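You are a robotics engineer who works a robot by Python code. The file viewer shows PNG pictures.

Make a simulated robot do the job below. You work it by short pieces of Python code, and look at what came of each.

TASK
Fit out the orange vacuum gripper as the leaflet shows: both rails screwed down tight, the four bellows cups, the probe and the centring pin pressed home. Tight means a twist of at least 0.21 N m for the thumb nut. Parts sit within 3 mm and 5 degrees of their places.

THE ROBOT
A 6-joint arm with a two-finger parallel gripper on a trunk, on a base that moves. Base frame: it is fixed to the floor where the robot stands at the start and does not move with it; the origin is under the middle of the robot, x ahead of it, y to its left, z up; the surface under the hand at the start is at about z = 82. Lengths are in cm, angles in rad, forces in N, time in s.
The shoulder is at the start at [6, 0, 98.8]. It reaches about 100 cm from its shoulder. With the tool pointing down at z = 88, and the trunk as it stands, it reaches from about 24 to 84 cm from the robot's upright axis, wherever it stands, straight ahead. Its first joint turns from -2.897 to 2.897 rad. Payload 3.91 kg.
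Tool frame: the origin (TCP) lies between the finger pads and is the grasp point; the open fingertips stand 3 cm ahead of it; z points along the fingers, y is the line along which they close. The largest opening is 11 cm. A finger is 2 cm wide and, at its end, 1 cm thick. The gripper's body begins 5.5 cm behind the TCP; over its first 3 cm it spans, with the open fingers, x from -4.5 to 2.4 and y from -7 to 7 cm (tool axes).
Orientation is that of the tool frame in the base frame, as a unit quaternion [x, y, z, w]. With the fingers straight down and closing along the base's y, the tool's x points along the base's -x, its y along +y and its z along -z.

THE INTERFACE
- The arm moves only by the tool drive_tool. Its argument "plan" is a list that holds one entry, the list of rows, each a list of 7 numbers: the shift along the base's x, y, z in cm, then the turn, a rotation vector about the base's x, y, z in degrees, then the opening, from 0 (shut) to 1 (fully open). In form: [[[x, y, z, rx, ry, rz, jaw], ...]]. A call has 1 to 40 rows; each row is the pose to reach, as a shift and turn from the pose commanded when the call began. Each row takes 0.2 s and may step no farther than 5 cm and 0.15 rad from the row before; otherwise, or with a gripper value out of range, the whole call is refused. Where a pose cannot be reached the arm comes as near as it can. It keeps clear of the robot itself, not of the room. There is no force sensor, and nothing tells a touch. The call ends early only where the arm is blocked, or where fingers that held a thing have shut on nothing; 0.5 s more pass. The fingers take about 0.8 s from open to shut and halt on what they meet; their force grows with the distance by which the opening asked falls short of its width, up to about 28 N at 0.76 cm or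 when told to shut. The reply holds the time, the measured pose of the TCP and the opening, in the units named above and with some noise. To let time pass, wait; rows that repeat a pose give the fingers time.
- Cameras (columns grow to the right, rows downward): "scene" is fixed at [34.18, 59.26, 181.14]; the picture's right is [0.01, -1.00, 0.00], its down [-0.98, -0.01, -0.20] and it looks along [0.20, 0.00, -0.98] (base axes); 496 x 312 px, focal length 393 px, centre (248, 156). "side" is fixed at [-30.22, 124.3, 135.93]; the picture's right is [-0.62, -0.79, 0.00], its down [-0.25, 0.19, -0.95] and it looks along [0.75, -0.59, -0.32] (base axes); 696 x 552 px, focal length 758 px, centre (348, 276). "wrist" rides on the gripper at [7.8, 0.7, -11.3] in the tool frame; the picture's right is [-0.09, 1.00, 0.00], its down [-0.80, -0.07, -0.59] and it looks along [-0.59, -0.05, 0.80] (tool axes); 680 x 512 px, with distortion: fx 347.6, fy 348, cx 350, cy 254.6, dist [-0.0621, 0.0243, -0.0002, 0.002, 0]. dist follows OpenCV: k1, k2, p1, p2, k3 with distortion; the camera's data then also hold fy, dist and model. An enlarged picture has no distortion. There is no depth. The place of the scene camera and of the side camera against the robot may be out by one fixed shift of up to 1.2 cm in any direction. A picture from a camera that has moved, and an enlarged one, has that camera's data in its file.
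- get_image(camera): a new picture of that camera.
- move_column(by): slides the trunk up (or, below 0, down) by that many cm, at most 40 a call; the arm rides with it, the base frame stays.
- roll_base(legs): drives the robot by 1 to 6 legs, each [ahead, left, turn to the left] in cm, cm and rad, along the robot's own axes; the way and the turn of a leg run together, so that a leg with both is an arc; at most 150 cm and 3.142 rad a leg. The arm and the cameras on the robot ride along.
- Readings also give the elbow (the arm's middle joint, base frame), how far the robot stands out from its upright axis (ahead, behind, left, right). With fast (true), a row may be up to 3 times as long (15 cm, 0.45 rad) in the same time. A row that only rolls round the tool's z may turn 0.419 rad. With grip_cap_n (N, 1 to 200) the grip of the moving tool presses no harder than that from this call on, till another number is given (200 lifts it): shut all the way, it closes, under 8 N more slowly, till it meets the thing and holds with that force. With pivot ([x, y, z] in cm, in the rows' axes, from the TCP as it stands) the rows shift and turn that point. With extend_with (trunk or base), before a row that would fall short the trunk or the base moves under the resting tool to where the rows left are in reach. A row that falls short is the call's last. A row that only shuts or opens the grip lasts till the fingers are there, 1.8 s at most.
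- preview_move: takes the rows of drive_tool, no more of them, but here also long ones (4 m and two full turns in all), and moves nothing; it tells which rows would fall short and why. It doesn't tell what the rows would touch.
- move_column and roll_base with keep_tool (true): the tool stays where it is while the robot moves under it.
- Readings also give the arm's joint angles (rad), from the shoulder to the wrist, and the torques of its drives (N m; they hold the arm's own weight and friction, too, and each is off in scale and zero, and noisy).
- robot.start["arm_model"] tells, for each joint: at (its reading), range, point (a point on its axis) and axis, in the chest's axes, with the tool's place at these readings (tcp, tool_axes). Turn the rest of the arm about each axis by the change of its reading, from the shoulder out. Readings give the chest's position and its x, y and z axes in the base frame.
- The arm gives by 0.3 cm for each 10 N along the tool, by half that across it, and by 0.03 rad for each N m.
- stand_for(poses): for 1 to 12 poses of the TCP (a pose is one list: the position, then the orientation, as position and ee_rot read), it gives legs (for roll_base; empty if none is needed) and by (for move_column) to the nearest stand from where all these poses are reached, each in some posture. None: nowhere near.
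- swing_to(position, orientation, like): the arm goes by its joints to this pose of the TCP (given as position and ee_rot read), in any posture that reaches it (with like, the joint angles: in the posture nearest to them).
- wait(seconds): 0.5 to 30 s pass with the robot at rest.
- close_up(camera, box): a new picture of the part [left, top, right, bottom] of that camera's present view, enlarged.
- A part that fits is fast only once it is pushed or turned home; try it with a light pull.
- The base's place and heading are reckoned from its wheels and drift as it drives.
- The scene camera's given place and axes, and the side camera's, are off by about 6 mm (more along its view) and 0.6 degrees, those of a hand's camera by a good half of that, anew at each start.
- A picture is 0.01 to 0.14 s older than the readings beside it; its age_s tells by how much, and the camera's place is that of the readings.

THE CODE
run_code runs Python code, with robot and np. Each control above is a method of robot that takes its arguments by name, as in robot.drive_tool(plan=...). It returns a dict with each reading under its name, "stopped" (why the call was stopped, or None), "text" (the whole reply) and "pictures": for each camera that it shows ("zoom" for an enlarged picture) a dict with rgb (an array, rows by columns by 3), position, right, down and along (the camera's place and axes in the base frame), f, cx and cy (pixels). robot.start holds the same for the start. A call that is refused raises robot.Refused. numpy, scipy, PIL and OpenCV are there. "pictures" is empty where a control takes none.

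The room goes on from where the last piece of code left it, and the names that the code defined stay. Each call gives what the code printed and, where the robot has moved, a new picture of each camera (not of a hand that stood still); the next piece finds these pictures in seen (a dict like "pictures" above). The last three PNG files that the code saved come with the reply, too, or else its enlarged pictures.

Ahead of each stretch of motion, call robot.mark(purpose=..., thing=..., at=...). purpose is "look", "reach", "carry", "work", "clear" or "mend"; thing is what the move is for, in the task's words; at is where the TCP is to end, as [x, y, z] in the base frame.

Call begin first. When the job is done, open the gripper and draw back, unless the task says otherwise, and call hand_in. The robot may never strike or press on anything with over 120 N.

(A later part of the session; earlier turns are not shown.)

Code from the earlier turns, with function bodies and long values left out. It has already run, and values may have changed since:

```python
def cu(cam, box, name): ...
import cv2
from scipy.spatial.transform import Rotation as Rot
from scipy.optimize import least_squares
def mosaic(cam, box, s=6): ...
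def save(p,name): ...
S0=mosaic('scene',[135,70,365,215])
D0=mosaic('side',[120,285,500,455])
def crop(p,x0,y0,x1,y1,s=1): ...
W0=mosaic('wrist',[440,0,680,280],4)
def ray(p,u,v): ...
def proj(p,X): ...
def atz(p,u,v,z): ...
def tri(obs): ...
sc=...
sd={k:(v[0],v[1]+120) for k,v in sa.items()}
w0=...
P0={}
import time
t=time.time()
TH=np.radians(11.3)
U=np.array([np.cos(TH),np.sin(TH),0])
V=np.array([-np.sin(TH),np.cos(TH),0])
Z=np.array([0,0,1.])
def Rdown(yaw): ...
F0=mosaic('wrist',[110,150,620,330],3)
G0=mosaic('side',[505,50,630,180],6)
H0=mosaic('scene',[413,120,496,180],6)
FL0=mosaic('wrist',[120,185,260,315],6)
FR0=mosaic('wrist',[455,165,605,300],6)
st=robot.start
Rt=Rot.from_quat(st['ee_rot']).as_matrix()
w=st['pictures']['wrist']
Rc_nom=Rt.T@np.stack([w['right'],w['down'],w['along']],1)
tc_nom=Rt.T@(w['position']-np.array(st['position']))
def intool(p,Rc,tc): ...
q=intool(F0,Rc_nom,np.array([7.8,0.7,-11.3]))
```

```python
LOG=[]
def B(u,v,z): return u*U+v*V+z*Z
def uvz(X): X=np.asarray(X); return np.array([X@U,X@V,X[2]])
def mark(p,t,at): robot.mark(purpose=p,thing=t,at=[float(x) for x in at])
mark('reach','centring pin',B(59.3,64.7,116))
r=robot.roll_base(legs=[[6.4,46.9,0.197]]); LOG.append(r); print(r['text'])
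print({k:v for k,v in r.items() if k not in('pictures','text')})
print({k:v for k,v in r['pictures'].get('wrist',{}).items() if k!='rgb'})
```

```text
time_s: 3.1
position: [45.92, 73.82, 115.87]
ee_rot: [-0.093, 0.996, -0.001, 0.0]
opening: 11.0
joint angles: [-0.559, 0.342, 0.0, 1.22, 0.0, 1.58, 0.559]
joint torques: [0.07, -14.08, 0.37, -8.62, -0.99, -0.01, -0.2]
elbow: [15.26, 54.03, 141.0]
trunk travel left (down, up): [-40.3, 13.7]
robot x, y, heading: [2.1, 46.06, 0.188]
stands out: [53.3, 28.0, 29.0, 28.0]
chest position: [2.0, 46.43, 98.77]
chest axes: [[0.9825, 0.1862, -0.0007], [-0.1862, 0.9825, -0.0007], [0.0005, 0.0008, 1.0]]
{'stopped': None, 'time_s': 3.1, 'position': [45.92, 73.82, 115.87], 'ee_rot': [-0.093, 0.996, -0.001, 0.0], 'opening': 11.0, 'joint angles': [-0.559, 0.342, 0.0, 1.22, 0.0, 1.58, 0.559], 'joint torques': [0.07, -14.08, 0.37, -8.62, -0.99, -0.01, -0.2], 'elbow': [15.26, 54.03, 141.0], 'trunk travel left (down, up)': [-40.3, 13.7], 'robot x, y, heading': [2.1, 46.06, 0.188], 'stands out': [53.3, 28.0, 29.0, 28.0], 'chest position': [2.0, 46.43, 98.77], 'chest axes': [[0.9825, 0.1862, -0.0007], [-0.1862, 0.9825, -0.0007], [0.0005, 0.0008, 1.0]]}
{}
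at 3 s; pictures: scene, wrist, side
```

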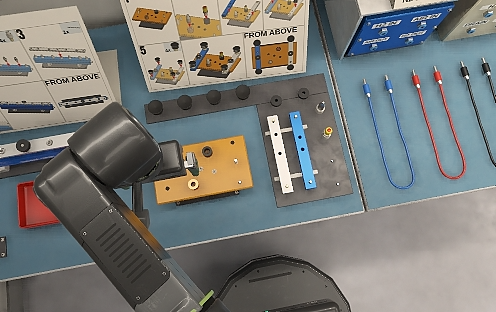

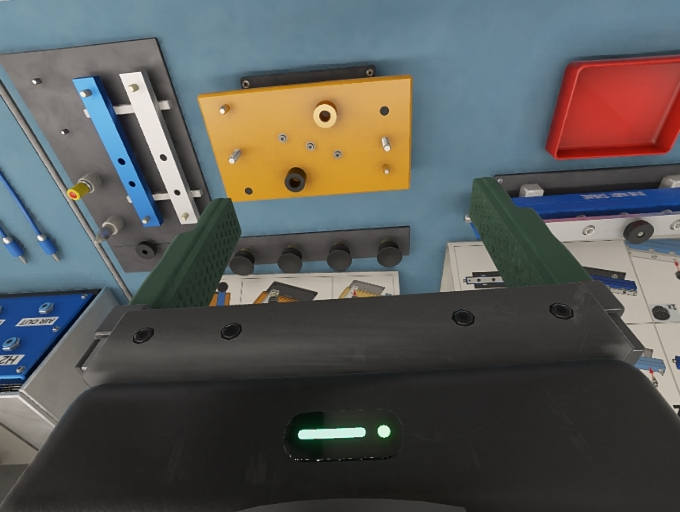

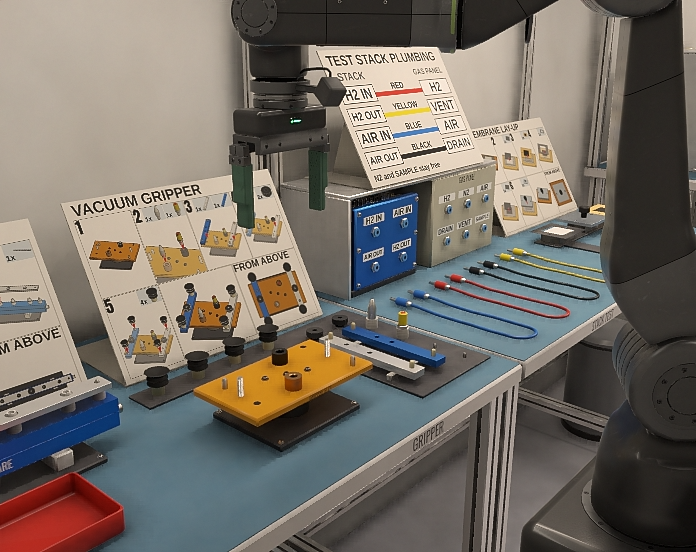

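```python
def wmosaic(box=(0,0,680,310),s=6): return mosaic('wrist',list(box),s)
t=time.time(); W1=wmosaic(); print(time.time()-t, {k:v for k,v in W1.items() if k!='rgb'})
save(crop(W1,1140,350,2540,1250),'a.png'); save(crop(W1,100,350,1300,1600),'b.png')
def rect(p,X,half=1.5,n=150):
    g=(np.arange(n)+0.5-n/2)*(2*half/n)
    pts=np.asarray(X)[None,None]-g[:,None,None]*U-g[None,:,None]*V
    uv=proj(p,pts).astype('float32')-0.5
    return cv2.remap(np.asarray(p['rgb']).astype('uint8'),uv[...,0],uv[...,1],cv2.INTER_CUBIC)
```

```text
26.383594274520874 {'position': array([ 38.05,  73.04, 127.03]), 'right': array([-0.099,  0.995, -0.003]), 'down': array([0.801, 0.082, 0.593]), 'along': array([ 0.59 ,  0.057, -0.805]), 'f': 2085.6000000000004, 'cx': 2100.0, 'cy': 1527.6, 'model': 'radial', 'age_s': 0.026}
at 3 s; pictures: a.png, b.png
```

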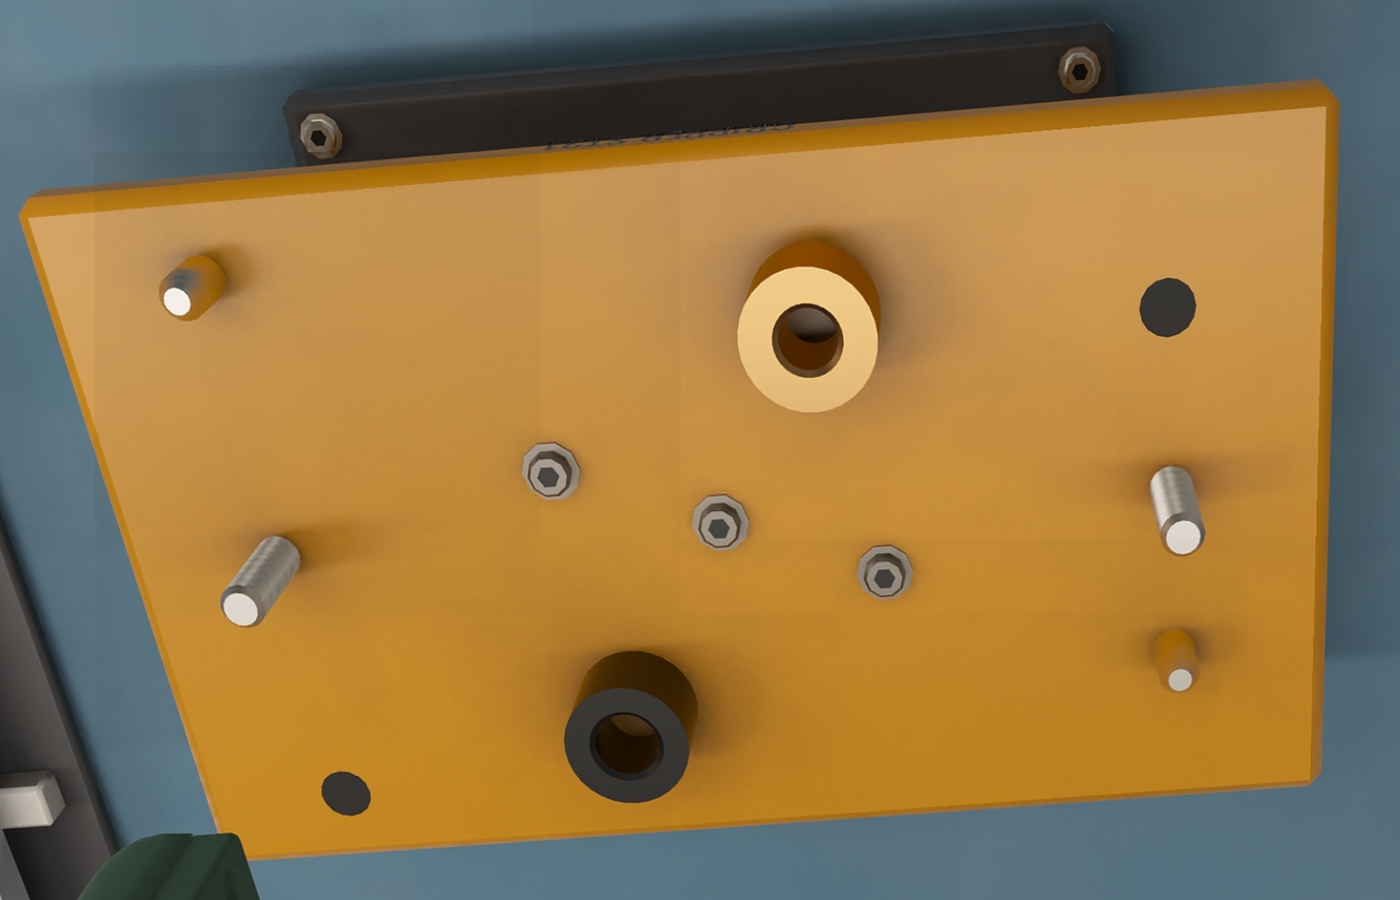

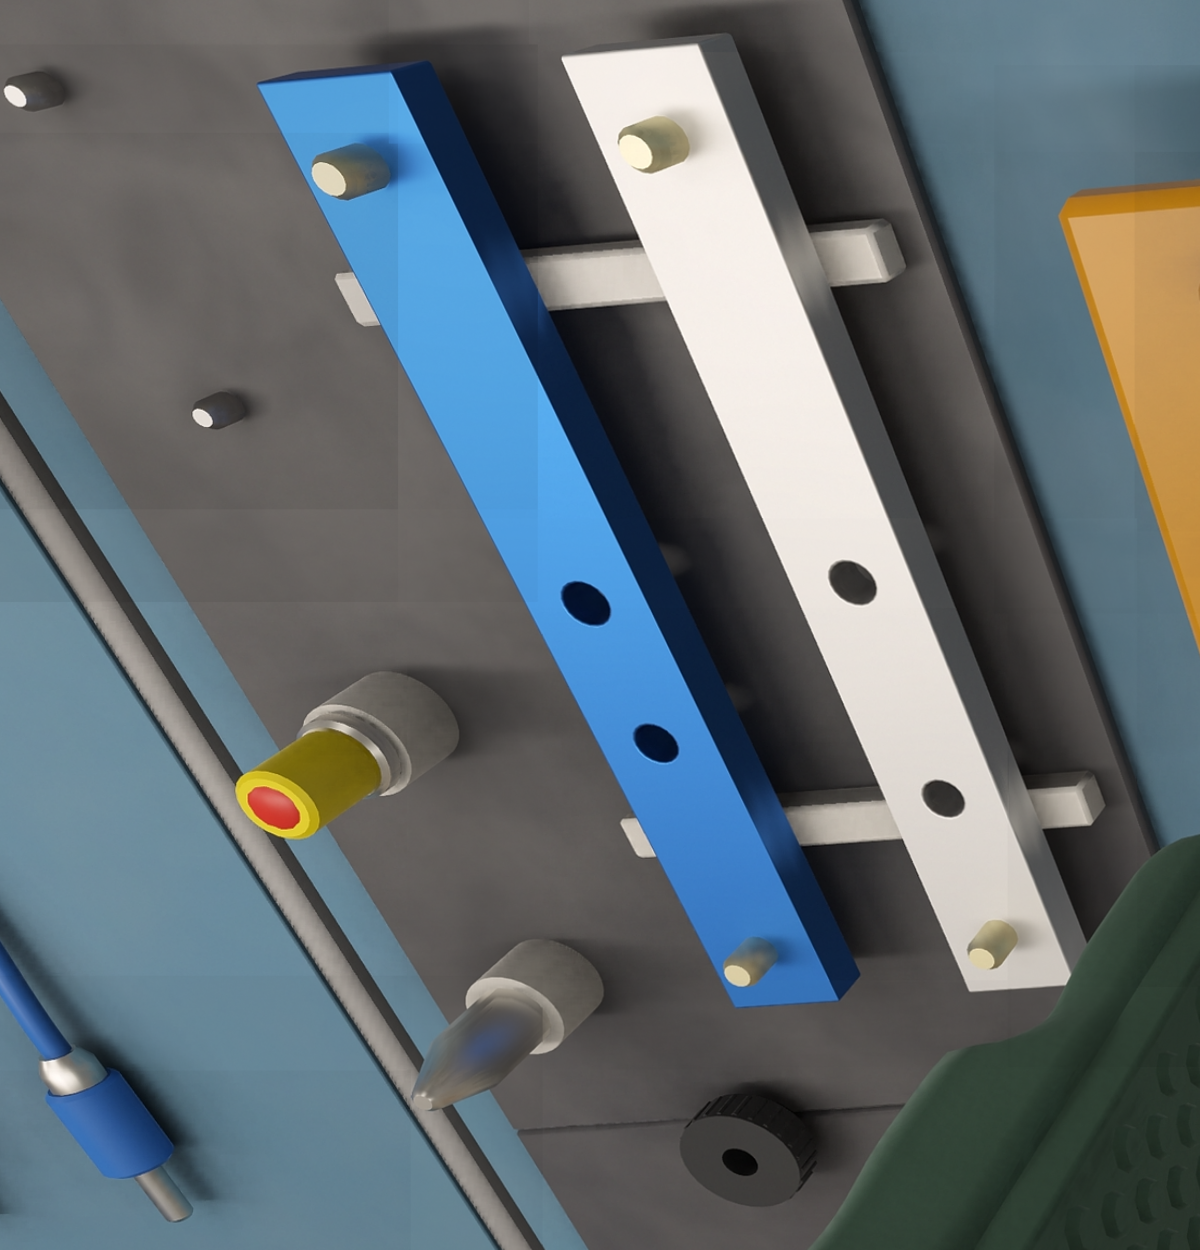

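```python
from scipy.ndimage import gaussian_filter1d, map_coordinates
def samp(p,uv):
    uv=uv.astype('float32')-0.5
    x0=int(max(0,np.floor(uv[...,0].min())-3)); y0=int(max(0,np.floor(uv[...,1].min())-3))
    im=np.asarray(p['rgb'])[y0:int(uv[...,1].max())+5,x0:int(uv[...,0].max())+5].astype('float32')
    return np.stack([map_coordinates(im[...,c],[uv[...,1]-y0,uv[...,0]-x0],order=1,mode='nearest') for c in range(3)],-1)
def fitc(p,X,r,tol=(0.35,0.2,0.12),ang=None,fixr=False,ax=None):
    X=np.array(X,float); a=np.linspace(0,2*np.pi,90,endpoint=False) if ang is None else np.radians(ang)
    e1,e2=(U,V) if ax is None else ax
    dirs=np.cos(a)[:,None]*e1+np.sin(a)[:,None]*e2
    for t in tol:
        d=t*min(r,0.6)+0.02
        rr=np.linspace(r-d,r+d,81)
        uv=proj(p,X+dirs[:,None,:]*rr[None,:,None])
        pr=samp(p,uv)
        step=np.linalg.norm(uv[:,1]-uv[:,0],axis=-1).mean()
        g=np.linalg.norm(gaussian_filter1d(pr,max(1,0.8/step),axis=1,order=1,mode='nearest'),axis=-1)
        i=g.argmax(1); re=rr[i]
        px=re*np.cos(a); py=re*np.sin(a)
        s=least_squares(lambda x:np.hypot(px-x[0],py-x[1])-(r if fixr else x[2]),[0,0,r],loss='cauchy',f_scale=0.012)
        X=X+s.x[0]*e1+s.x[1]*e2
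        if not fixr: r=s.x[2]
        res=s.fun
    return X,r,float(np.mean(np.abs(res)<0.02))
RAD=dict(bushK=0.62,bushB=0.6,studL=0.29,dowL=0.2,studR=0.29,dowR=0.2,dotL=0.48,dotR=0.48,nut1=0.42,nut2=0.42,probe=0.46,wD=0.45,wC=0.48,bD=0.45,bC=0.48,wB1=0.28,wB2=0.28,bB1=0.28,bB2=0.28,peg1=0.2,peg2=0.2,scr1=0.17,scr2=0.17,scr3=0.17,cup1=1.85,cup2=1.85,cup3=1.85,cup4=1.85,pin=0.2)
w1a=dict(bushK=(626,746),bushB=(808,340),studL=(1183,537),dowL=(1180,680),studR=(240,609),dowR=(177,301),dotL=(1168,307),dotR=(346,793),scr1=(884,579),scr2=(719,528),scr3=(548,477))
w1b=dict(nut2=(740,1162),probe=(272,807),wD=(943,798),wC=(853,582),bD=(656,743),bC=(586,603),wB1=(981,957),wB2=(635,152),bB1=(737,975),bB2=(329,179),peg1=(203,418),peg2=(14,96),pin=(424,1104))
w1={k:(v[0]+1140,v[1]+350) for k,v in w1a.items()}; w1.update({k:(v[0]+100,v[1]+350) for k,v in w1b.items()})
def sheet(items,name,n=140,cols=9):
    ims=[]
    for lab,p,X,r in items:
        h=max(0.6,r*1.6); im=rect(p,X,h,n).copy()
        for a in np.linspace(0,2*np.pi,16,endpoint=False):
            cv2.circle(im,(int(round(n/2-.5+r/h*n/2*np.cos(a))),int(round(n/2-.5+r/h*n/2*np.sin(a)))),1,(0,255,0),-1)
        cv2.putText(im,lab,(2,12),0,0.42,(255,0,255),1); ims.append(im)
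    while len(ims)%cols: ims.append(np.zeros((n,n,3),'uint8'))
    save(np.vstack([np.hstack(ims[i:i+cols]) for i in range(0,len(ims),cols)]),name)
OBS={}; CAM={}
def camof(p): return dict(R=Rot.from_matrix(np.stack([p['right'],p['down'],p['along']],1)),t=np.array(p['position'],float))
def norm_uv(p,X): uv=proj(p,X); return np.array([(uv[0]-p['cx'])/p['f'],(uv[1]-p['cy'])/p['f']])
items=[]
for nm,p,d in [('S',S0,sc),('D',D0,sd),('W0',W0,w0),('W1',W1,w1)]:
    OBS[nm]={}; CAM[nm]=camof(p); out=[]
    for k,uv in d.items():
        X0=atz(p,*uv,P0[k][2]); X,r,q=fitc(p,X0,RAD[k])
        sh=np.linalg.norm(proj(p,X)-uv)
        ok=q>0.6 and sh<4
        OBS[nm][k]=(norm_uv(p,X if ok else X0), (0.4 if ok else 1.5)/p['f'])
        out.append(f"{k}:{r:.3f},{q:.2f},{sh:.1f}"); items.append((nm+k,p,X,r))
    print(nm,' '.join(out))
sheet(items,'a.png',120,11)
```

```text
S bushK:0.709,0.97,0.7 bushB:0.607,1.00,0.3 studL:0.303,1.00,0.9 dowL:0.222,1.00,0.3 studR:0.302,1.00,0.2 dowR:0.223,1.00,0.6 dotL:0.493,1.00,0.5 dotR:0.489,1.00,0.2 cup1:1.875,0.94,0.7 cup2:1.871,0.97,0.7 cup3:1.871,0.97,0.2 cup4:1.870,0.96,0.5 nut1:0.424,0.98,0.2 nut2:0.424,1.00,0.9 pin:0.203,1.00,0.7 probe:0.491,0.99,0.9 wD:0.449,1.00,0.8 wC:0.472,1.00,0.6 bD:0.458,1.00,0.5 bC:0.479,1.00,0.7 wB1:0.278,1.00,1.0 wB2:0.284,1.00,1.7 bB1:0.281,1.00,1.0 bB2:0.283,1.00,0.7 peg1:0.189,1.00,0.6 peg2:0.187,1.00,0.8 scr1:0.183,1.00,1.1 scr2:0.182,1.00,0.3 scr3:0.183,1.00,0.4
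D bushK:0.707,0.76,1.7 bushB:0.610,0.78,0.9 studL:0.299,0.89,0.7 dowL:0.219,0.92,0.5 dotL:0.495,1.00,0.9 dotR:0.495,0.98,0.3 cup1:1.889,0.84,1.2 cup2:1.886,0.83,1.4 cup3:1.883,0.78,0.3 cup4:1.884,0.73,0.4 scr1:0.201,0.83,0.5 scr2:0.196,0.93,1.0 scr3:0.198,0.92,0.3 nut1:0.424,0.93,0.4 nut2:0.424,0.99,0.7 pin:0.192,0.82,1.1 probe:0.493,0.82,1.0 wD:0.436,0.91,0.8 wC:0.457,0.90,0.6 bD:0.434,0.91,1.1 bC:0.455,0.92,0.7 wB1:0.282,0.90,0.4 wB2:0.284,0.97,0.8 bB1:0.281,0.86,0.2 bB2:0.284,0.96,0.5 peg1:0.186,0.91,0.4 peg2:0.184,0.90,0.8 studR:0.299,0.80,0.5 dowR:0.223,0.81,0.7
W0 probe:0.477,1.00,0.9 peg1:0.176,1.00,1.2 peg2:0.179,1.00,0.8 bC:0.456,1.00,0.5 bD:0.433,1.00,0.2 wC:0.455,1.00,0.3 wD:0.431,1.00,0.0 bB2:0.273,1.00,1.4 bB1:0.272,0.97,2.7 wB2:0.269,1.00,1.7 wB1:0.270,0.91,3.1 nut1:0.412,1.00,0.7 cup4:1.813,0.91,1.8
W1 bushK:0.687,1.00,1.0 bushB:0.590,1.00,1.1 studL:0.288,1.00,0.6 dowL:0.211,1.00,0.3 studR:0.291,1.00,0.9 dowR:0.214,1.00,0.8 dotL:0.480,1.00,0.8 dotR:0.479,1.00,0.8 scr1:0.180,1.00,0.5 scr2:0.179,1.00,0.9 scr3:0.180,1.00,0.4 nut2:0.415,1.00,0.3 probe:0.480,1.00,2.2 wD:0.440,1.00,1.0 wC:0.462,1.00,0.9 bD:0.443,1.00,0.4 bC:0.466,1.00,0.7 wB1:0.269,0.90,2.0 wB2:0.273,0.93,0.6 bB1:0.274,1.00,1.0 bB2:0.273,1.00,0.2 peg1:0.179,1.00,0.4 peg2:0.179,1.00,1.3 pin:0.196,0.82,1.9
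at 3 s; pictures: a.png
```

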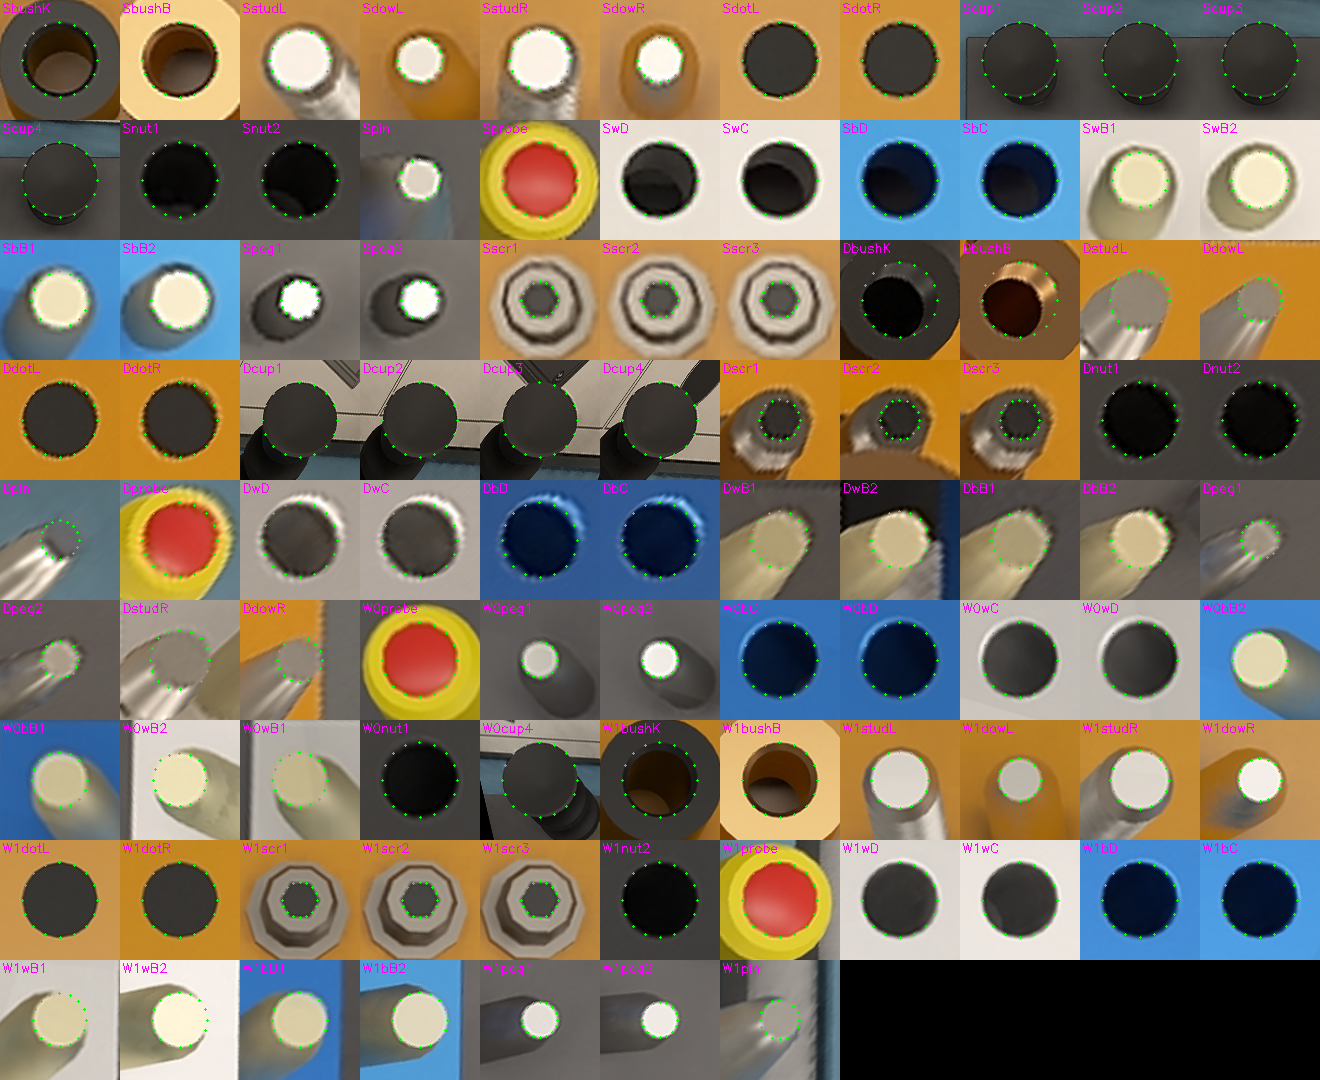

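```python
RAD.update(bushK=0.70,bushB=0.60,studL=0.297,studR=0.297,dowL=0.218,dowR=0.218,dotL=0.488,dotR=0.488,probe=0.487,scr1=.18,scr2=.18,scr3=.18,peg1=.183,peg2=.183,cup1=1.86,cup2=1.86,cup3=1.86,cup4=1.86,wC=.47,bC=.47)
HE=dict(R=Rot.from_matrix(Rc_nom),t=np.array([7.8,0.7,-11.3])); HE0=dict(HE)
READ={'W1':(np.array(LOG[-1]['position']),Rot.from_quat(LOG[-1]['ee_rot']))}
CAM0={k:dict(v) for k,v in CAM.items()}
PTS={k:v.copy() for k,v in P0.items()}
FING=[(np.array([(u-p['cx'])/p['f'],(v-p['cy'])/p['f']]),s) for p,u,v,s in [(FL0,657,72,(1,-1)),(FL0,725,283,(-1,-1)),(FR0,117,77,(1,1)),(FR0,85,300,(-1,1))]]
SAMEZ=[['dotL','dotR'],['studL','studR'],['dowL','dowR'],['bushK','bushB'],['cup1','cup2','cup3','cup4'],['nut1','nut2'],['wB1','wB2','bB1','bB2'],['wC','wD','bC','bD'],['peg1','peg2'],['scr1','scr2','scr3']]
def BA(verbose=True):
    ks=list(PTS); cs=list(OBS); ki={k:i for i,k in enumerate(ks)}
    x0=np.concatenate([np.concatenate([PTS[k] for k in ks])]+[np.r_[0,0,0,CAM[c]['t']] for c in cs]+[np.r_[0,0,0,HE['t']]])
    dat={c:(np.array([ki[k] for k in OBS[c]]),np.array([o[0] for o in OBS[c].values()]),np.array([o[1] for o in OBS[c].values()])) for c in cs}
    def un(x):
        P=x[:3*len(ks)].reshape(-1,3); y=x[3*len(ks):].reshape(-1,6)
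        C={c:dict(R=Rot.from_rotvec(y[i,:3]*0.02)*CAM[c]['R'],t=y[i,3:]) for i,c in enumerate(cs)}
        return P,C,dict(R=Rot.from_rotvec(y[-1,:3]*0.02)*HE['R'],t=y[-1,3:])
    def f(x,rep=False):
        P,C,H=un(x); out=[]
        for c in cs:
            i,o,s=dat[c]; d=C[c]['R'].inv().apply(P[i]-C[c]['t']); e=(d[:,:2]/d[:,2:]-o)/s[:,None]
            out.append((e/(1+(e/2.5)**2)**0.25).ravel())
            if rep: print(c,'rms',np.sqrt((e**2).mean()).round(2),[(k,ee.round(1)) for k,ee in zip(OBS[c],e) if np.abs(ee).max()>3],end=' ')
            if c in READ:
                Rt=C[c]['R']*H['R'].inv(); tt=C[c]['t']-Rt.apply(H['t'])
                a=tt-READ[c][0]; b=(Rt*READ[c][1].inv()).as_rotvec(); out+= [a/0.07,b/0.002]
            else:
                a=C[c]['t']-CAM0[c]['t']; b=(C[c]['R']*CAM0[c]['R'].inv()).as_rotvec(); out+=[a/1.2,b/0.015]
            if rep: print(a,b*1000)
        out+=[(H['t']-HE0['t'])/0.3,(H['R']*HE0['R'].inv()).as_rotvec()/0.006]
        Q=[]
        for o,s in FING:
            d=H['R'].apply([o[0],o[1],1]); Q.append(H['t']+d*(3-H['t'][2])/d[2])
        Q=np.array(Q); out.append(np.array([(Q[0,0]+Q[1,0])/2,(Q[2,0]+Q[3,0])/2,(Q[0,1]+Q[2,1])/2,(Q[1,1]+Q[3,1])/2,((Q[2,1]+Q[3,1]-Q[0,1]-Q[1,1])/2-11)/2])/0.02)
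        if rep: print(Q)
        for g in SAMEZ:
            z=P[[ki[k] for k in g],2]; out.append((z-z.mean())/0.004)
        return np.concatenate(out)
    s=least_squares(f,x0,method='lm',max_nfev=6000)
    if verbose: f(s.x,True)
    P,C,H=un(s.x); CAM.update(C); HE.update(H)
    for k in ks: PTS[k]=P[ki[k]].copy()
    print('HE',HE['t'],(HE['R']*HE0['R'].inv()).as_rotvec()*1000)
t=time.time(); BA(); print(time.time()-t)
for k in PTS: print(k,uvz(PTS[k]))
d=PTS['studL']-PTS['studR']; print(np.linalg.norm(d),np.degrees(np.arctan2(-d[0],d[1])))
```

```text
S rms 0.14 [] [ 0.458 -0.471 -0.571] [ -1.706 -15.215 -17.863]
D rms 0.22 [] [ 0.738 -0.009 -0.761] [-2.866  3.246 -7.684]
W0 rms 0.15 [] [ 0.029 -1.493  0.092] [ 3.238 -4.489 -3.251]
W1 rms 0.2 [] [-0.004  0.007  0.004] [ 0.62  -0.366  0.552]
[[ 0.955 -5.498  3.   ]
 [-0.958 -5.504  3.   ]
 [ 0.944  5.507  3.   ]
 [-0.941  5.497  3.   ]]
HE [  7.82    0.586 -11.272] [-4.601 -4.11  -3.98 ]
1.6301953792572021
bushK [68.512 55.93  89.611]
bushB [61.338 60.496 89.611]
studL [65.079 66.777 90.514]
dowL [68.303 66.718 89.305]
studR [64.77  49.646 90.514]
dowR [59.731 49.735 89.306]
dotL [61.854 66.834 87.797]
dotR [69.809 49.554 87.797]
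cup1 [83.514 66.949 85.679]
cup2 [83.38  59.396 85.679]
cup3 [83.245 51.837 85.679]
cup4 [83.11  44.281 85.68 ]
nut1 [79.754 36.075 83.67 ]
nut2 [80.339 28.56  83.671]
pin [75.416 25.27  87.6  ]
probe [68.368 25.382 86.689]
wD [70.607 38.25  84.247]
wC [65.571 38.336 84.248]
bD [68.689 32.433 84.248]
bC [65.466 32.49  84.248]
wB1 [74.135 38.19  85.376]
wB2 [57.011 38.493 85.377]
bB1 [74.035 32.343 85.377]
bB2 [56.908 32.645 85.376]
peg1 [61.315 25.509 82.854]
peg2 [55.268 25.616 82.854]
scr1 [66.189 61.213 88.186]
scr2 [64.924 58.21  88.186]
scr3 [63.659 55.208 88.185]
17.133961797832207 10.267325136317362
at 3 s; pictures: none, as the robot has not moved
```

```python
import inspect
EXTRA=lambda P,ki:[np.array([np.linalg.norm(P[ki['studL']]-P[ki['studR']])-17.0])/0.01]
def BA(verbose=True):
    ks=list(PTS); cs=list(OBS); ki={k:i for i,k in enumerate(ks)}
    x0=np.concatenate([np.concatenate([PTS[k] for k in ks])]+[np.r_[0,0,0,CAM[c]['t']] for c in cs]+[np.r_[0,0,0,HE['t']]])
    dat={c:(np.array([ki[k] for k in OBS[c]]),np.array([o[0] for o in OBS[c].values()]),np.array([o[1] for o in OBS[c].values()])) for c in cs}
    def un(x):
        P=x[:3*len(ks)].reshape(-1,3); y=x[3*len(ks):].reshape(-1,6)
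        C={c:dict(R=Rot.from_rotvec(y[i,:3]*0.02)*CAM[c]['R'],t=y[i,3:]) for i,c in enumerate(cs)}
        return P,C,dict(R=Rot.from_rotvec(y[-1,:3]*0.02)*HE['R'],t=y[-1,3:])
    def f(x,rep=False):
        P,C,H=un(x); out=[]
        for c in cs:
            i,o,s=dat[c]; d=C[c]['R'].inv().apply(P[i]-C[c]['t']); e=(d[:,:2]/d[:,2:]-o)/s[:,None]
            out.append((e/(1+(e/1.5)**2)**0.25).ravel())
            if rep: print(c,'rms',np.sqrt((e**2).mean()).round(2),[(k,ee.round(1)) for k,ee in zip(OBS[c],e) if np.abs(ee).max()>3],end=' ')
            if c in READ:
                Rt=C[c]['R']*H['R'].inv(); tt=C[c]['t']-Rt.apply(H['t'])
                a=tt-READ[c][0]; b=(Rt*READ[c][1].inv()).as_rotvec(); out+= [a/0.07,b/0.002]
            else:
                a=C[c]['t']-CAM0[c]['t']; b=(C[c]['R']*CAM0[c]['R'].inv()).as_rotvec(); out+=[a/1.2,b/0.015]
            if rep: print(a,b*1000)
        out+=[(H['t']-HE0['t'])/0.3,(H['R']*HE0['R'].inv()).as_rotvec()/0.006]
        Q=[]
        for o,s in FING:
            d=H['R'].apply([o[0],o[1],1]); Q.append(H['t']+d*(3-H['t'][2])/d[2])
        Q=np.array(Q); out.append(np.array([(Q[0,0]+Q[1,0])/2,(Q[2,0]+Q[3,0])/2,(Q[0,1]+Q[2,1])/2,(Q[1,1]+Q[3,1])/2,((Q[2,1]+Q[3,1]-Q[0,1]-Q[1,1])/2-11)/2])/0.02)
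        if rep: print(Q.ravel())
        for g in SAMEZ:
            z=P[[ki[k] for k in g],2]; out.append((z-z.mean())/0.004)
        return np.concatenate(out+EXTRA(P,ki))
    s=least_squares(f,x0,method='lm',max_nfev=8000)
    if verbose: f(s.x,True)
    P,C,H=un(s.x); CAM.update(C); HE.update(H)
    for k in ks: PTS[k]=P[ki[k]].copy()
    print('HE',HE['t'],(HE['R']*HE0['R'].inv()).as_rotvec()*1000)
BA()
d=PTS['studL']-PTS['studR']; TH=np.arctan2(-d[0],d[1]); U=np.array([np.cos(TH),np.sin(TH),0]); V=np.array([-np.sin(TH),np.cos(TH),0])
for k in PTS: print(k,uvz(PTS[k]))
def setcam(p,c):
    M=c['R'].as_matrix(); q=dict(p); q.update(position=np.array(c['t']),right=M[:,0],down=M[:,1],along=M[:,2]); return q
def elev(p,X,half=2.5,z0=-5,z1=1,s=100,grid=True):
    # picture projected on the vertical plane through X that faces the camera
    d=np.array(X)-p['position']; d[2]=0; d/=np.linalg.norm(d); e=np.cross(d,Z)
    gx=(np.arange(int(2*half*s))+.5)/s-half; gz=z1-(np.arange(int((z1-z0)*s))+.5)/s
    uv=proj(p,np.array(X)+gx[None,:,None]*e+gz[:,None,None]*Z).astype('float32')-.5
    im=cv2.remap(np.asarray(p['rgb']).astype('uint8'),uv[...,0],uv[...,1],cv2.INTER_CUBIC)
    im=(255*(im/255.)**0.6).astype('uint8')
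    if grid:
        for z in np.arange(np.ceil(z0),z1,0.5):
            y=int((z1-z)*s); cv2.line(im,(0,y),(14,y),(0,255,0),1); cv2.line(im,(int(half*s)-4,y),(int(half*s)+4,y),(0,255,0),1); cv2.putText(im,f'{z:.1f}',(16,y+4),0,0.35,(0,255,0),1)
    return im
Dc=setcam(D0,CAM['D']); Sc=setcam(S0,CAM['S'])
save(np.hstack([elev(Dc,PTS[k],h,-6,1) for k,h in [('pin',1.5),('probe',1.5),('nut2',2),('cup1',2.2)]]),'a.png')
save(np.hstack([elev(Dc,PTS[k],h,-3.5,1) for k,h in [('studL',1),('dowL',1),('bushB',1.5),('bushK',1.5),('wB2',1),('peg1',1)]]),'b.png')
```

```text
S rms 0.14 [] [ 0.478 -0.363 -0.983] [ -1.69  -15.262 -17.864]
D rms 0.22 [] [ 1.259 -0.41  -0.819] [-2.849  3.245 -7.661]
W0 rms 0.15 [] [ 0.009 -1.068  0.095] [ 3.249 -4.49  -3.257]
W1 rms 0.19 [] [-0.006  0.006  0.006] [ 0.618 -0.364  0.552]
[ 0.956 -5.499  3.    -0.958 -5.504  3.     0.944  5.508  3.    -0.941  5.497  3.   ]
HE [  7.821   0.586 -11.273] [-4.598 -4.132 -3.979]
bushK [67.359 57.217 89.907]
bushB [60.159 61.618 89.906]
studL [63.759 67.916 90.802]
dowL [66.958 67.916 89.603]
studR [63.759 50.916 90.802]
dowR [58.758 50.914 89.603]
dotL [60.558 67.916 88.106]
dotR [68.759 50.915 88.106]
cup1 [82.045 68.417 86.005]
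cup2 [82.047 60.921 86.005]
cup3 [82.049 53.42  86.005]
cup4 [82.05  45.921 86.005]
nut1 [78.867 37.72  84.011]
nut2 [79.582 30.275 84.011]
pin [74.757 26.922 87.911]
probe [67.762 26.909 87.006]
wD [69.753 39.714 84.584]
wC [64.756 39.71  84.584]
bD [67.955 33.909 84.584]
bC [64.756 33.908 84.584]
wB1 [73.255 39.719 85.704]
wB2 [56.26  39.712 85.705]
bB1 [73.26  33.915 85.704]
bB2 [56.263 33.909 85.704]
peg1 [60.763 26.908 83.202]
peg2 [54.762 26.907 83.202]
scr1 [64.959 62.417 88.492]
scr2 [63.758 59.415 88.492]
scr3 [62.557 56.414 88.492]
at 3 s; pictures: a.png, b.png
```

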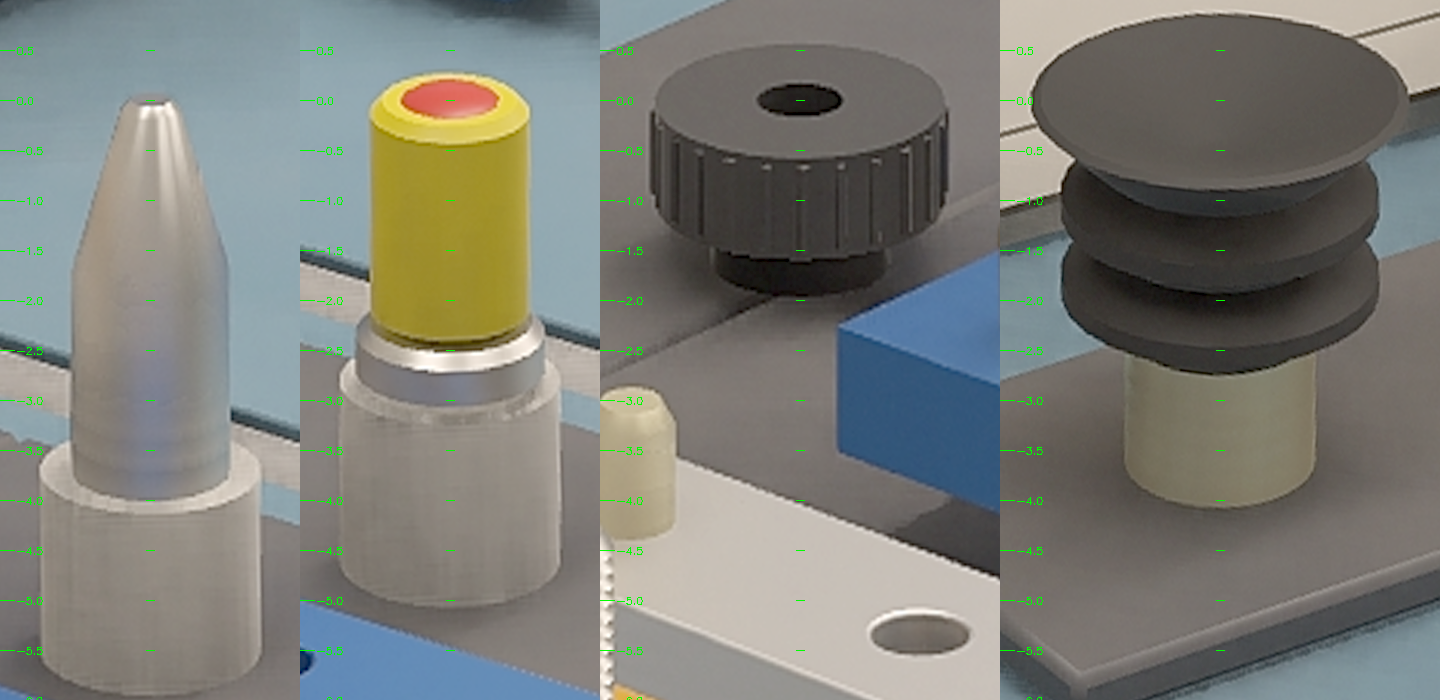

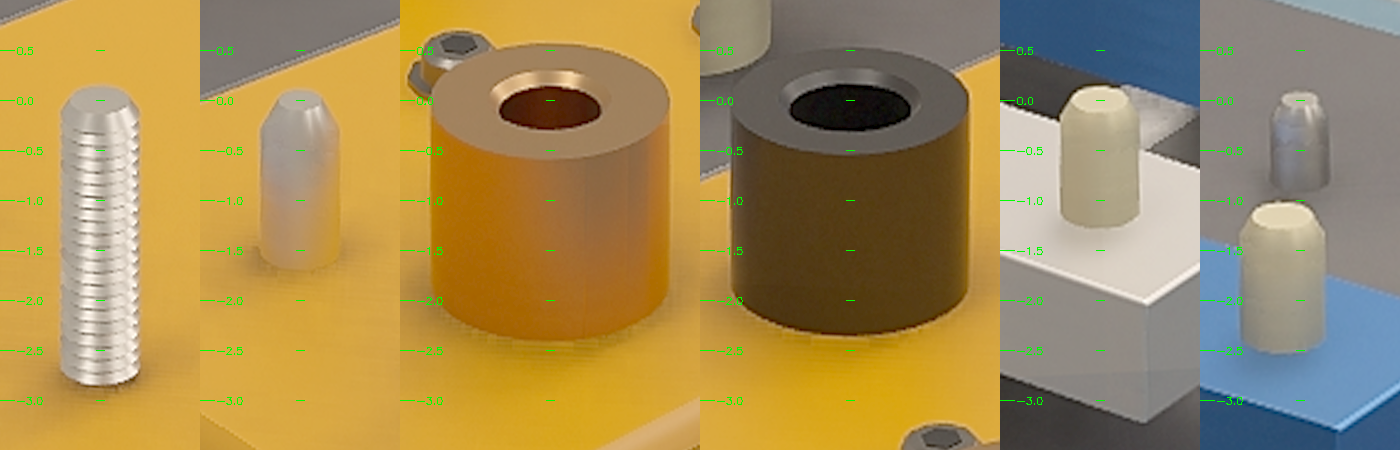

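```python
def toolof(c): Rt=c['R']*HE['R'].inv(); return c['t']-Rt.apply(HE['t']),Rt
CMD=dict(p=np.array(LOG[-1]['position']),R=Rdown(0.1872),jaw=11.0)
def path(wps,vmax=4.0,acc=1.6,blend=3.0,wmax=0.13,vend=None):
    # wps: list of (pos, Rot or None, jaw cm or None); rounded corners, eased ends
    Ps=[CMD['p']]; Rs=[CMD['R']]; Js=[CMD['jaw']]
    for p,R,j in wps:
        Ps.append(np.array(p,float)); Rs.append(Rs[-1] if R is None else R); Js.append(Js[-1] if j is None else j)
    n=len(Ps)-1; T=np.linspace(0,n,400*n+1); L=[np.linalg.norm(Ps[i+1]-Ps[i]) for i in range(n)]
    def lin(t): i=min(int(t),n-1); return Ps[i]+(Ps[i+1]-Ps[i])*(t-i)
    def pos(t):
        i=int(round(t))
        if 0<i<n:
            b=blend[i-1] if isinstance(blend,(list,tuple)) else blend
            a=min(0.5,b/max(L[i-1],1e-6)); c=min(0.5,b/max(L[i],1e-6))
            if i-a<t<i+c:
                s=0.5*(t-i+a)/a if t<i else 0.5+0.5*(t-i)/c
                return (1-s)**2*lin(i-a)+2*s*(1-s)*Ps[i]+s*s*lin(i+c)
        return lin(t)
    dR=[(Rs[i+1]*Rs[i].inv()).as_rotvec() for i in range(n)]
    Q=np.array([pos(t) for t in T]); seg=np.minimum(T[:-1].astype(int),n-1)
    vm=np.array(vmax if isinstance(vmax,(list,tuple)) else [vmax]*n,float)[seg]
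    ds=np.maximum(np.maximum(np.linalg.norm(np.diff(Q,axis=0),axis=1),np.array([np.linalg.norm(d) for d in dR])[seg]/400/wmax*vm),1e-7)
    v=np.r_[vm,0.0]; v[0]=0
    for i in range(1,len(v)): v[i]=min(v[i],np.sqrt(v[i-1]**2+2*acc*ds[i-1]))
    for i in range(len(v)-2,-1,-1): v[i]=min(v[i],np.sqrt(v[i+1]**2+2*acc*ds[i]))
    tt=np.r_[0,np.cumsum(ds/((v[1:]+v[:-1])/2))]; N=max(1,int(np.ceil(tt[-1])))
    out=[]
    for k in range(1,N+1):
        t=np.interp(k/N*tt[-1],tt,T); i=min(int(t),n-1)
        out.append((pos(t),Rot.from_rotvec(dR[i]*(t-i))*Rs[i],Js[i]+(Js[i+1]-Js[i])*(t-i)))
    return out
def rows_of(poses):
    return [[*map(float,p-CMD['p']),*map(float,np.degrees((R*CMD['R'].inv()).as_rotvec())),float(np.clip(j/11,0,1))] for p,R,j in poses]
def show(r):
    e=(Rot.from_quat(r['ee_rot'])*CMD['R'].inv()).as_rotvec()
    print('t',r['time_s'],'stop',r['stopped'],'| pos',uvz(r['position']),'cmd',uvz(CMD['p']),'rot err mrad',(uvz(e)*1000).round(1),'open',r['opening'])
    print('   q',r['joint angles'],'tau',r['joint torques'],'trunk',r['trunk travel left (down, up)'])
def run(poses,**kw):
    r=robot.drive_tool(plan=[rows_of(poses)],**kw); r.pop('pictures',None); LOG.append(r)
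    CMD.update(p=poses[-1][0].copy(),R=poses[-1][1],jaw=poses[-1][2]); r['cmd']=dict(CMD); print(len(poses),'rows',end=' '); show(r)
    if r['stopped']: print(r['text'])
    return r
def go(wps,cap=None,**kw): return run(path(wps,**kw),**({} if cap is None else dict(grip_cap_n=cap)))
def grip(j,cap=None): return run([(CMD['p'],CMD['R'],j)],**({} if cap is None else dict(grip_cap_n=cap)))
ACTIVE=set(PTS)-{'pin'}
def zoomat(cam,uv,s=6):
    W,H={'scene':(496,312),'side':(696,552),'wrist':(680,512)}[cam]; w,h=int(np.ceil(W/s)),int(np.ceil(H/s))
    x=int(np.clip(uv[0]-w/2,0,W-w)); y=int(np.clip(uv[1]-h/2,0,H-h))
    return robot.close_up(camera=cam,box=[x,y,x+w,y+h])['pictures']['zoom']
def pnp(obs,c):
    P=np.array([PTS[k] for k in obs]); o=np.array([v[0] for v in obs.values()]); s=np.array([v[1] for v in obs.values()])
    def f(x):
        d=(Rot.from_rotvec(x[:3]*0.02)*c['R']).inv().apply(P-c['t']-x[3:]); return np.r_[((d[:,:2]/d[:,2:]-o)/s[:,None]).ravel(),x[:3]*0.02/0.004,x[3:]/0.15]
    q=least_squares(f,np.zeros(6),loss='soft_l1',f_scale=1.0)
    q=least_squares(f,q.x,loss='cauchy',f_scale=1.0)
    return dict(R=Rot.from_rotvec(q.x[:3]*0.02)*c['R'],t=c['t']+q.x[3:]),dict(zip(obs,np.abs(q.fun[:-6].reshape(-1,2)).max(1)))
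NOW={}
def locate(name=None,s=3,quiet=False):
    r=LOG[-1]; Rt=Rot.from_quat(r['ee_rot']); c0=dict(R=Rt*HE['R'],t=np.array(r['position'])+Rt.apply(HE['t'])); c=c0
    W=wmosaic(s=s); Hh,Ww=W['rgb'].shape[:2]
    for it in range(2):
        p=setcam(W,c); obs={}
        for k in sorted(ACTIVE):
            if it==0 and RAD[k]<0.25: continue
            dz=(PTS[k]-p['position'])@p['along']
            if dz<3: continue
            uv=proj(p,PTS[k]); m=(RAD[k]+0.2)*p['f']/dz*1.3
            if not(m<uv[0]<Ww-m and m<uv[1]<Hh-m): continue
            try: X,rr,q=fitc(p,PTS[k],RAD[k],tol=(0.6,0.3,0.12) if it==0 else (0.2,0.1))
            except Exception: continue
            if q>0.7 and abs(rr-RAD[k])<0.025: obs[k]=(norm_uv(p,X),max(0.3/p['f'],0.005/dz))
        if len(obs)<2: print('few features',list(obs)); e={}; break
        c,e=pnp(obs,c0)
    good={k:obs[k] for k in e if e[k]<3}
    tp,tR=toolof(c); NOW.update(p=tp,R=tR,cam=c,W=setcam(W,c)); r['true']=(tp,tR,len(good))
    if name: OBS[name]=good; CAM[name]=c; READ[name]=(np.array(r['position']),Rt)
    print(f'PnP n={len(good)}/{len(obs)} med={np.median(list(e.values()) or [0]):.2f}','tool',uvz(tp),'-cmd',uvz(tp-CMD['p']),'rot-cmd mrad',(uvz((tR*CMD['R'].inv()).as_rotvec())*1000).round(1), '' if len(good)>5 else list(good))
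    return NOW['W']
R0=Rdown(TH)
pin=uvz(PTS['pin'])
poses=path([(B(pin[0]-1,pin[1]+2,97),R0,4.0),(B(pin[0],pin[1],92.5),None,None)])
print(robot.preview_move(plan=[rows_of(poses)])['text'])
mark('reach','centring pin',B(pin[0],pin[1],87.7))
r=run(poses)
W=locate('W2'); save(crop(W,500,0,1700,930),'a.png')
```

```text
every row is in reach
15 rows t 7.1 stop None | pos [74.777 26.872 92.34 ] cmd [74.757 26.922 92.5  ] rot err mrad [-1.3  8.1  5. ] open 4.03
   q [0.206, 0.857, 0.0, 1.087, -0.003, 1.201, -0.201] tau [0.08, -24.11, 0.32, -7.67, -0.92, 0.11, -0.15] trunk [-40.3, 13.7]
PnP n=5/5 med=0.20 tool [74.622 26.884 92.505] -cmd [-0.135 -0.039  0.005] rot-cmd mrad [-1.1  5.   3.3] ['bB1', 'nut1', 'probe', 'wB1', 'wD']
at 7 s; pictures: scene, wrist, side, a.png
```

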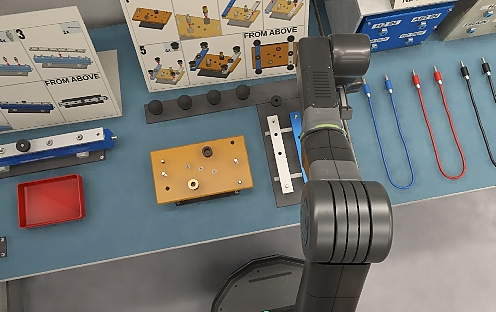

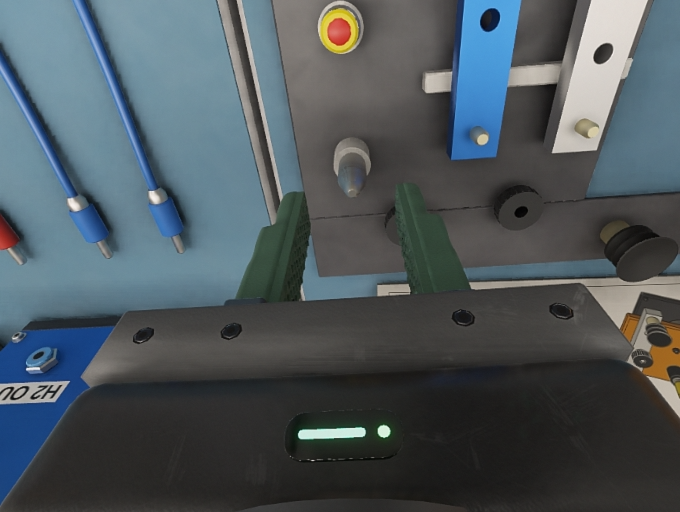

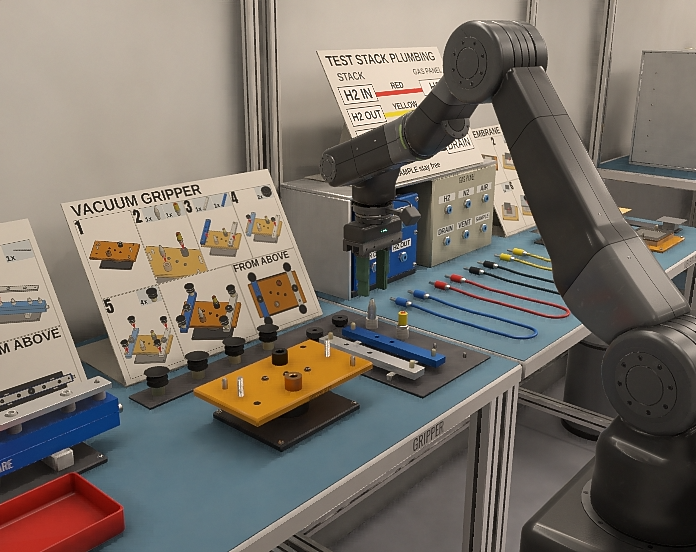

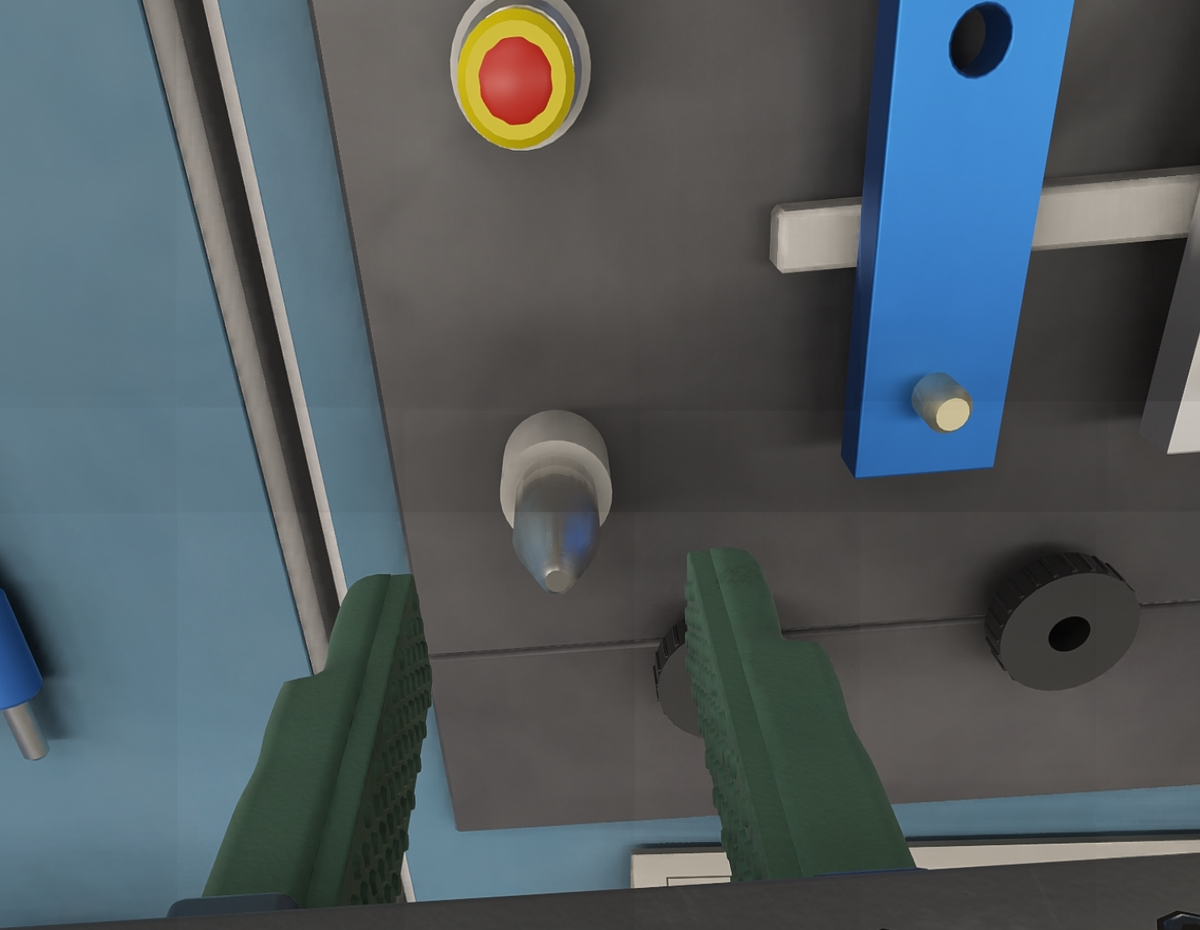

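```python
r=go([(B(pin[0]+0.14,pin[1]+0.04,87.7),None,2.6)],vmax=2)
W=locate('W3'); save(crop(W,500,0,1700,930),'a.png')
```

```text
4 rows t 8.6 stop None | pos [74.683 26.971 87.68 ] cmd [74.897 26.962 87.7  ] rot err mrad [-2.   0.2  5. ] open 2.51
   q [0.206, 0.915, 0.0, 1.124, -0.002, 1.101, -0.199] tau [0.36, -24.36, 0.09, -7.08, -0.89, 0.07, -0.2] trunk [-40.3, 13.7]
PnP n=3/3 med=0.04 tool [74.728 26.929 87.791] -cmd [-0.169 -0.033  0.091] rot-cmd mrad [-1.5 -1.5  3.8] ['bB1', 'nut1', 'probe']
at 9 s; pictures: scene, wrist, side, a.png
```

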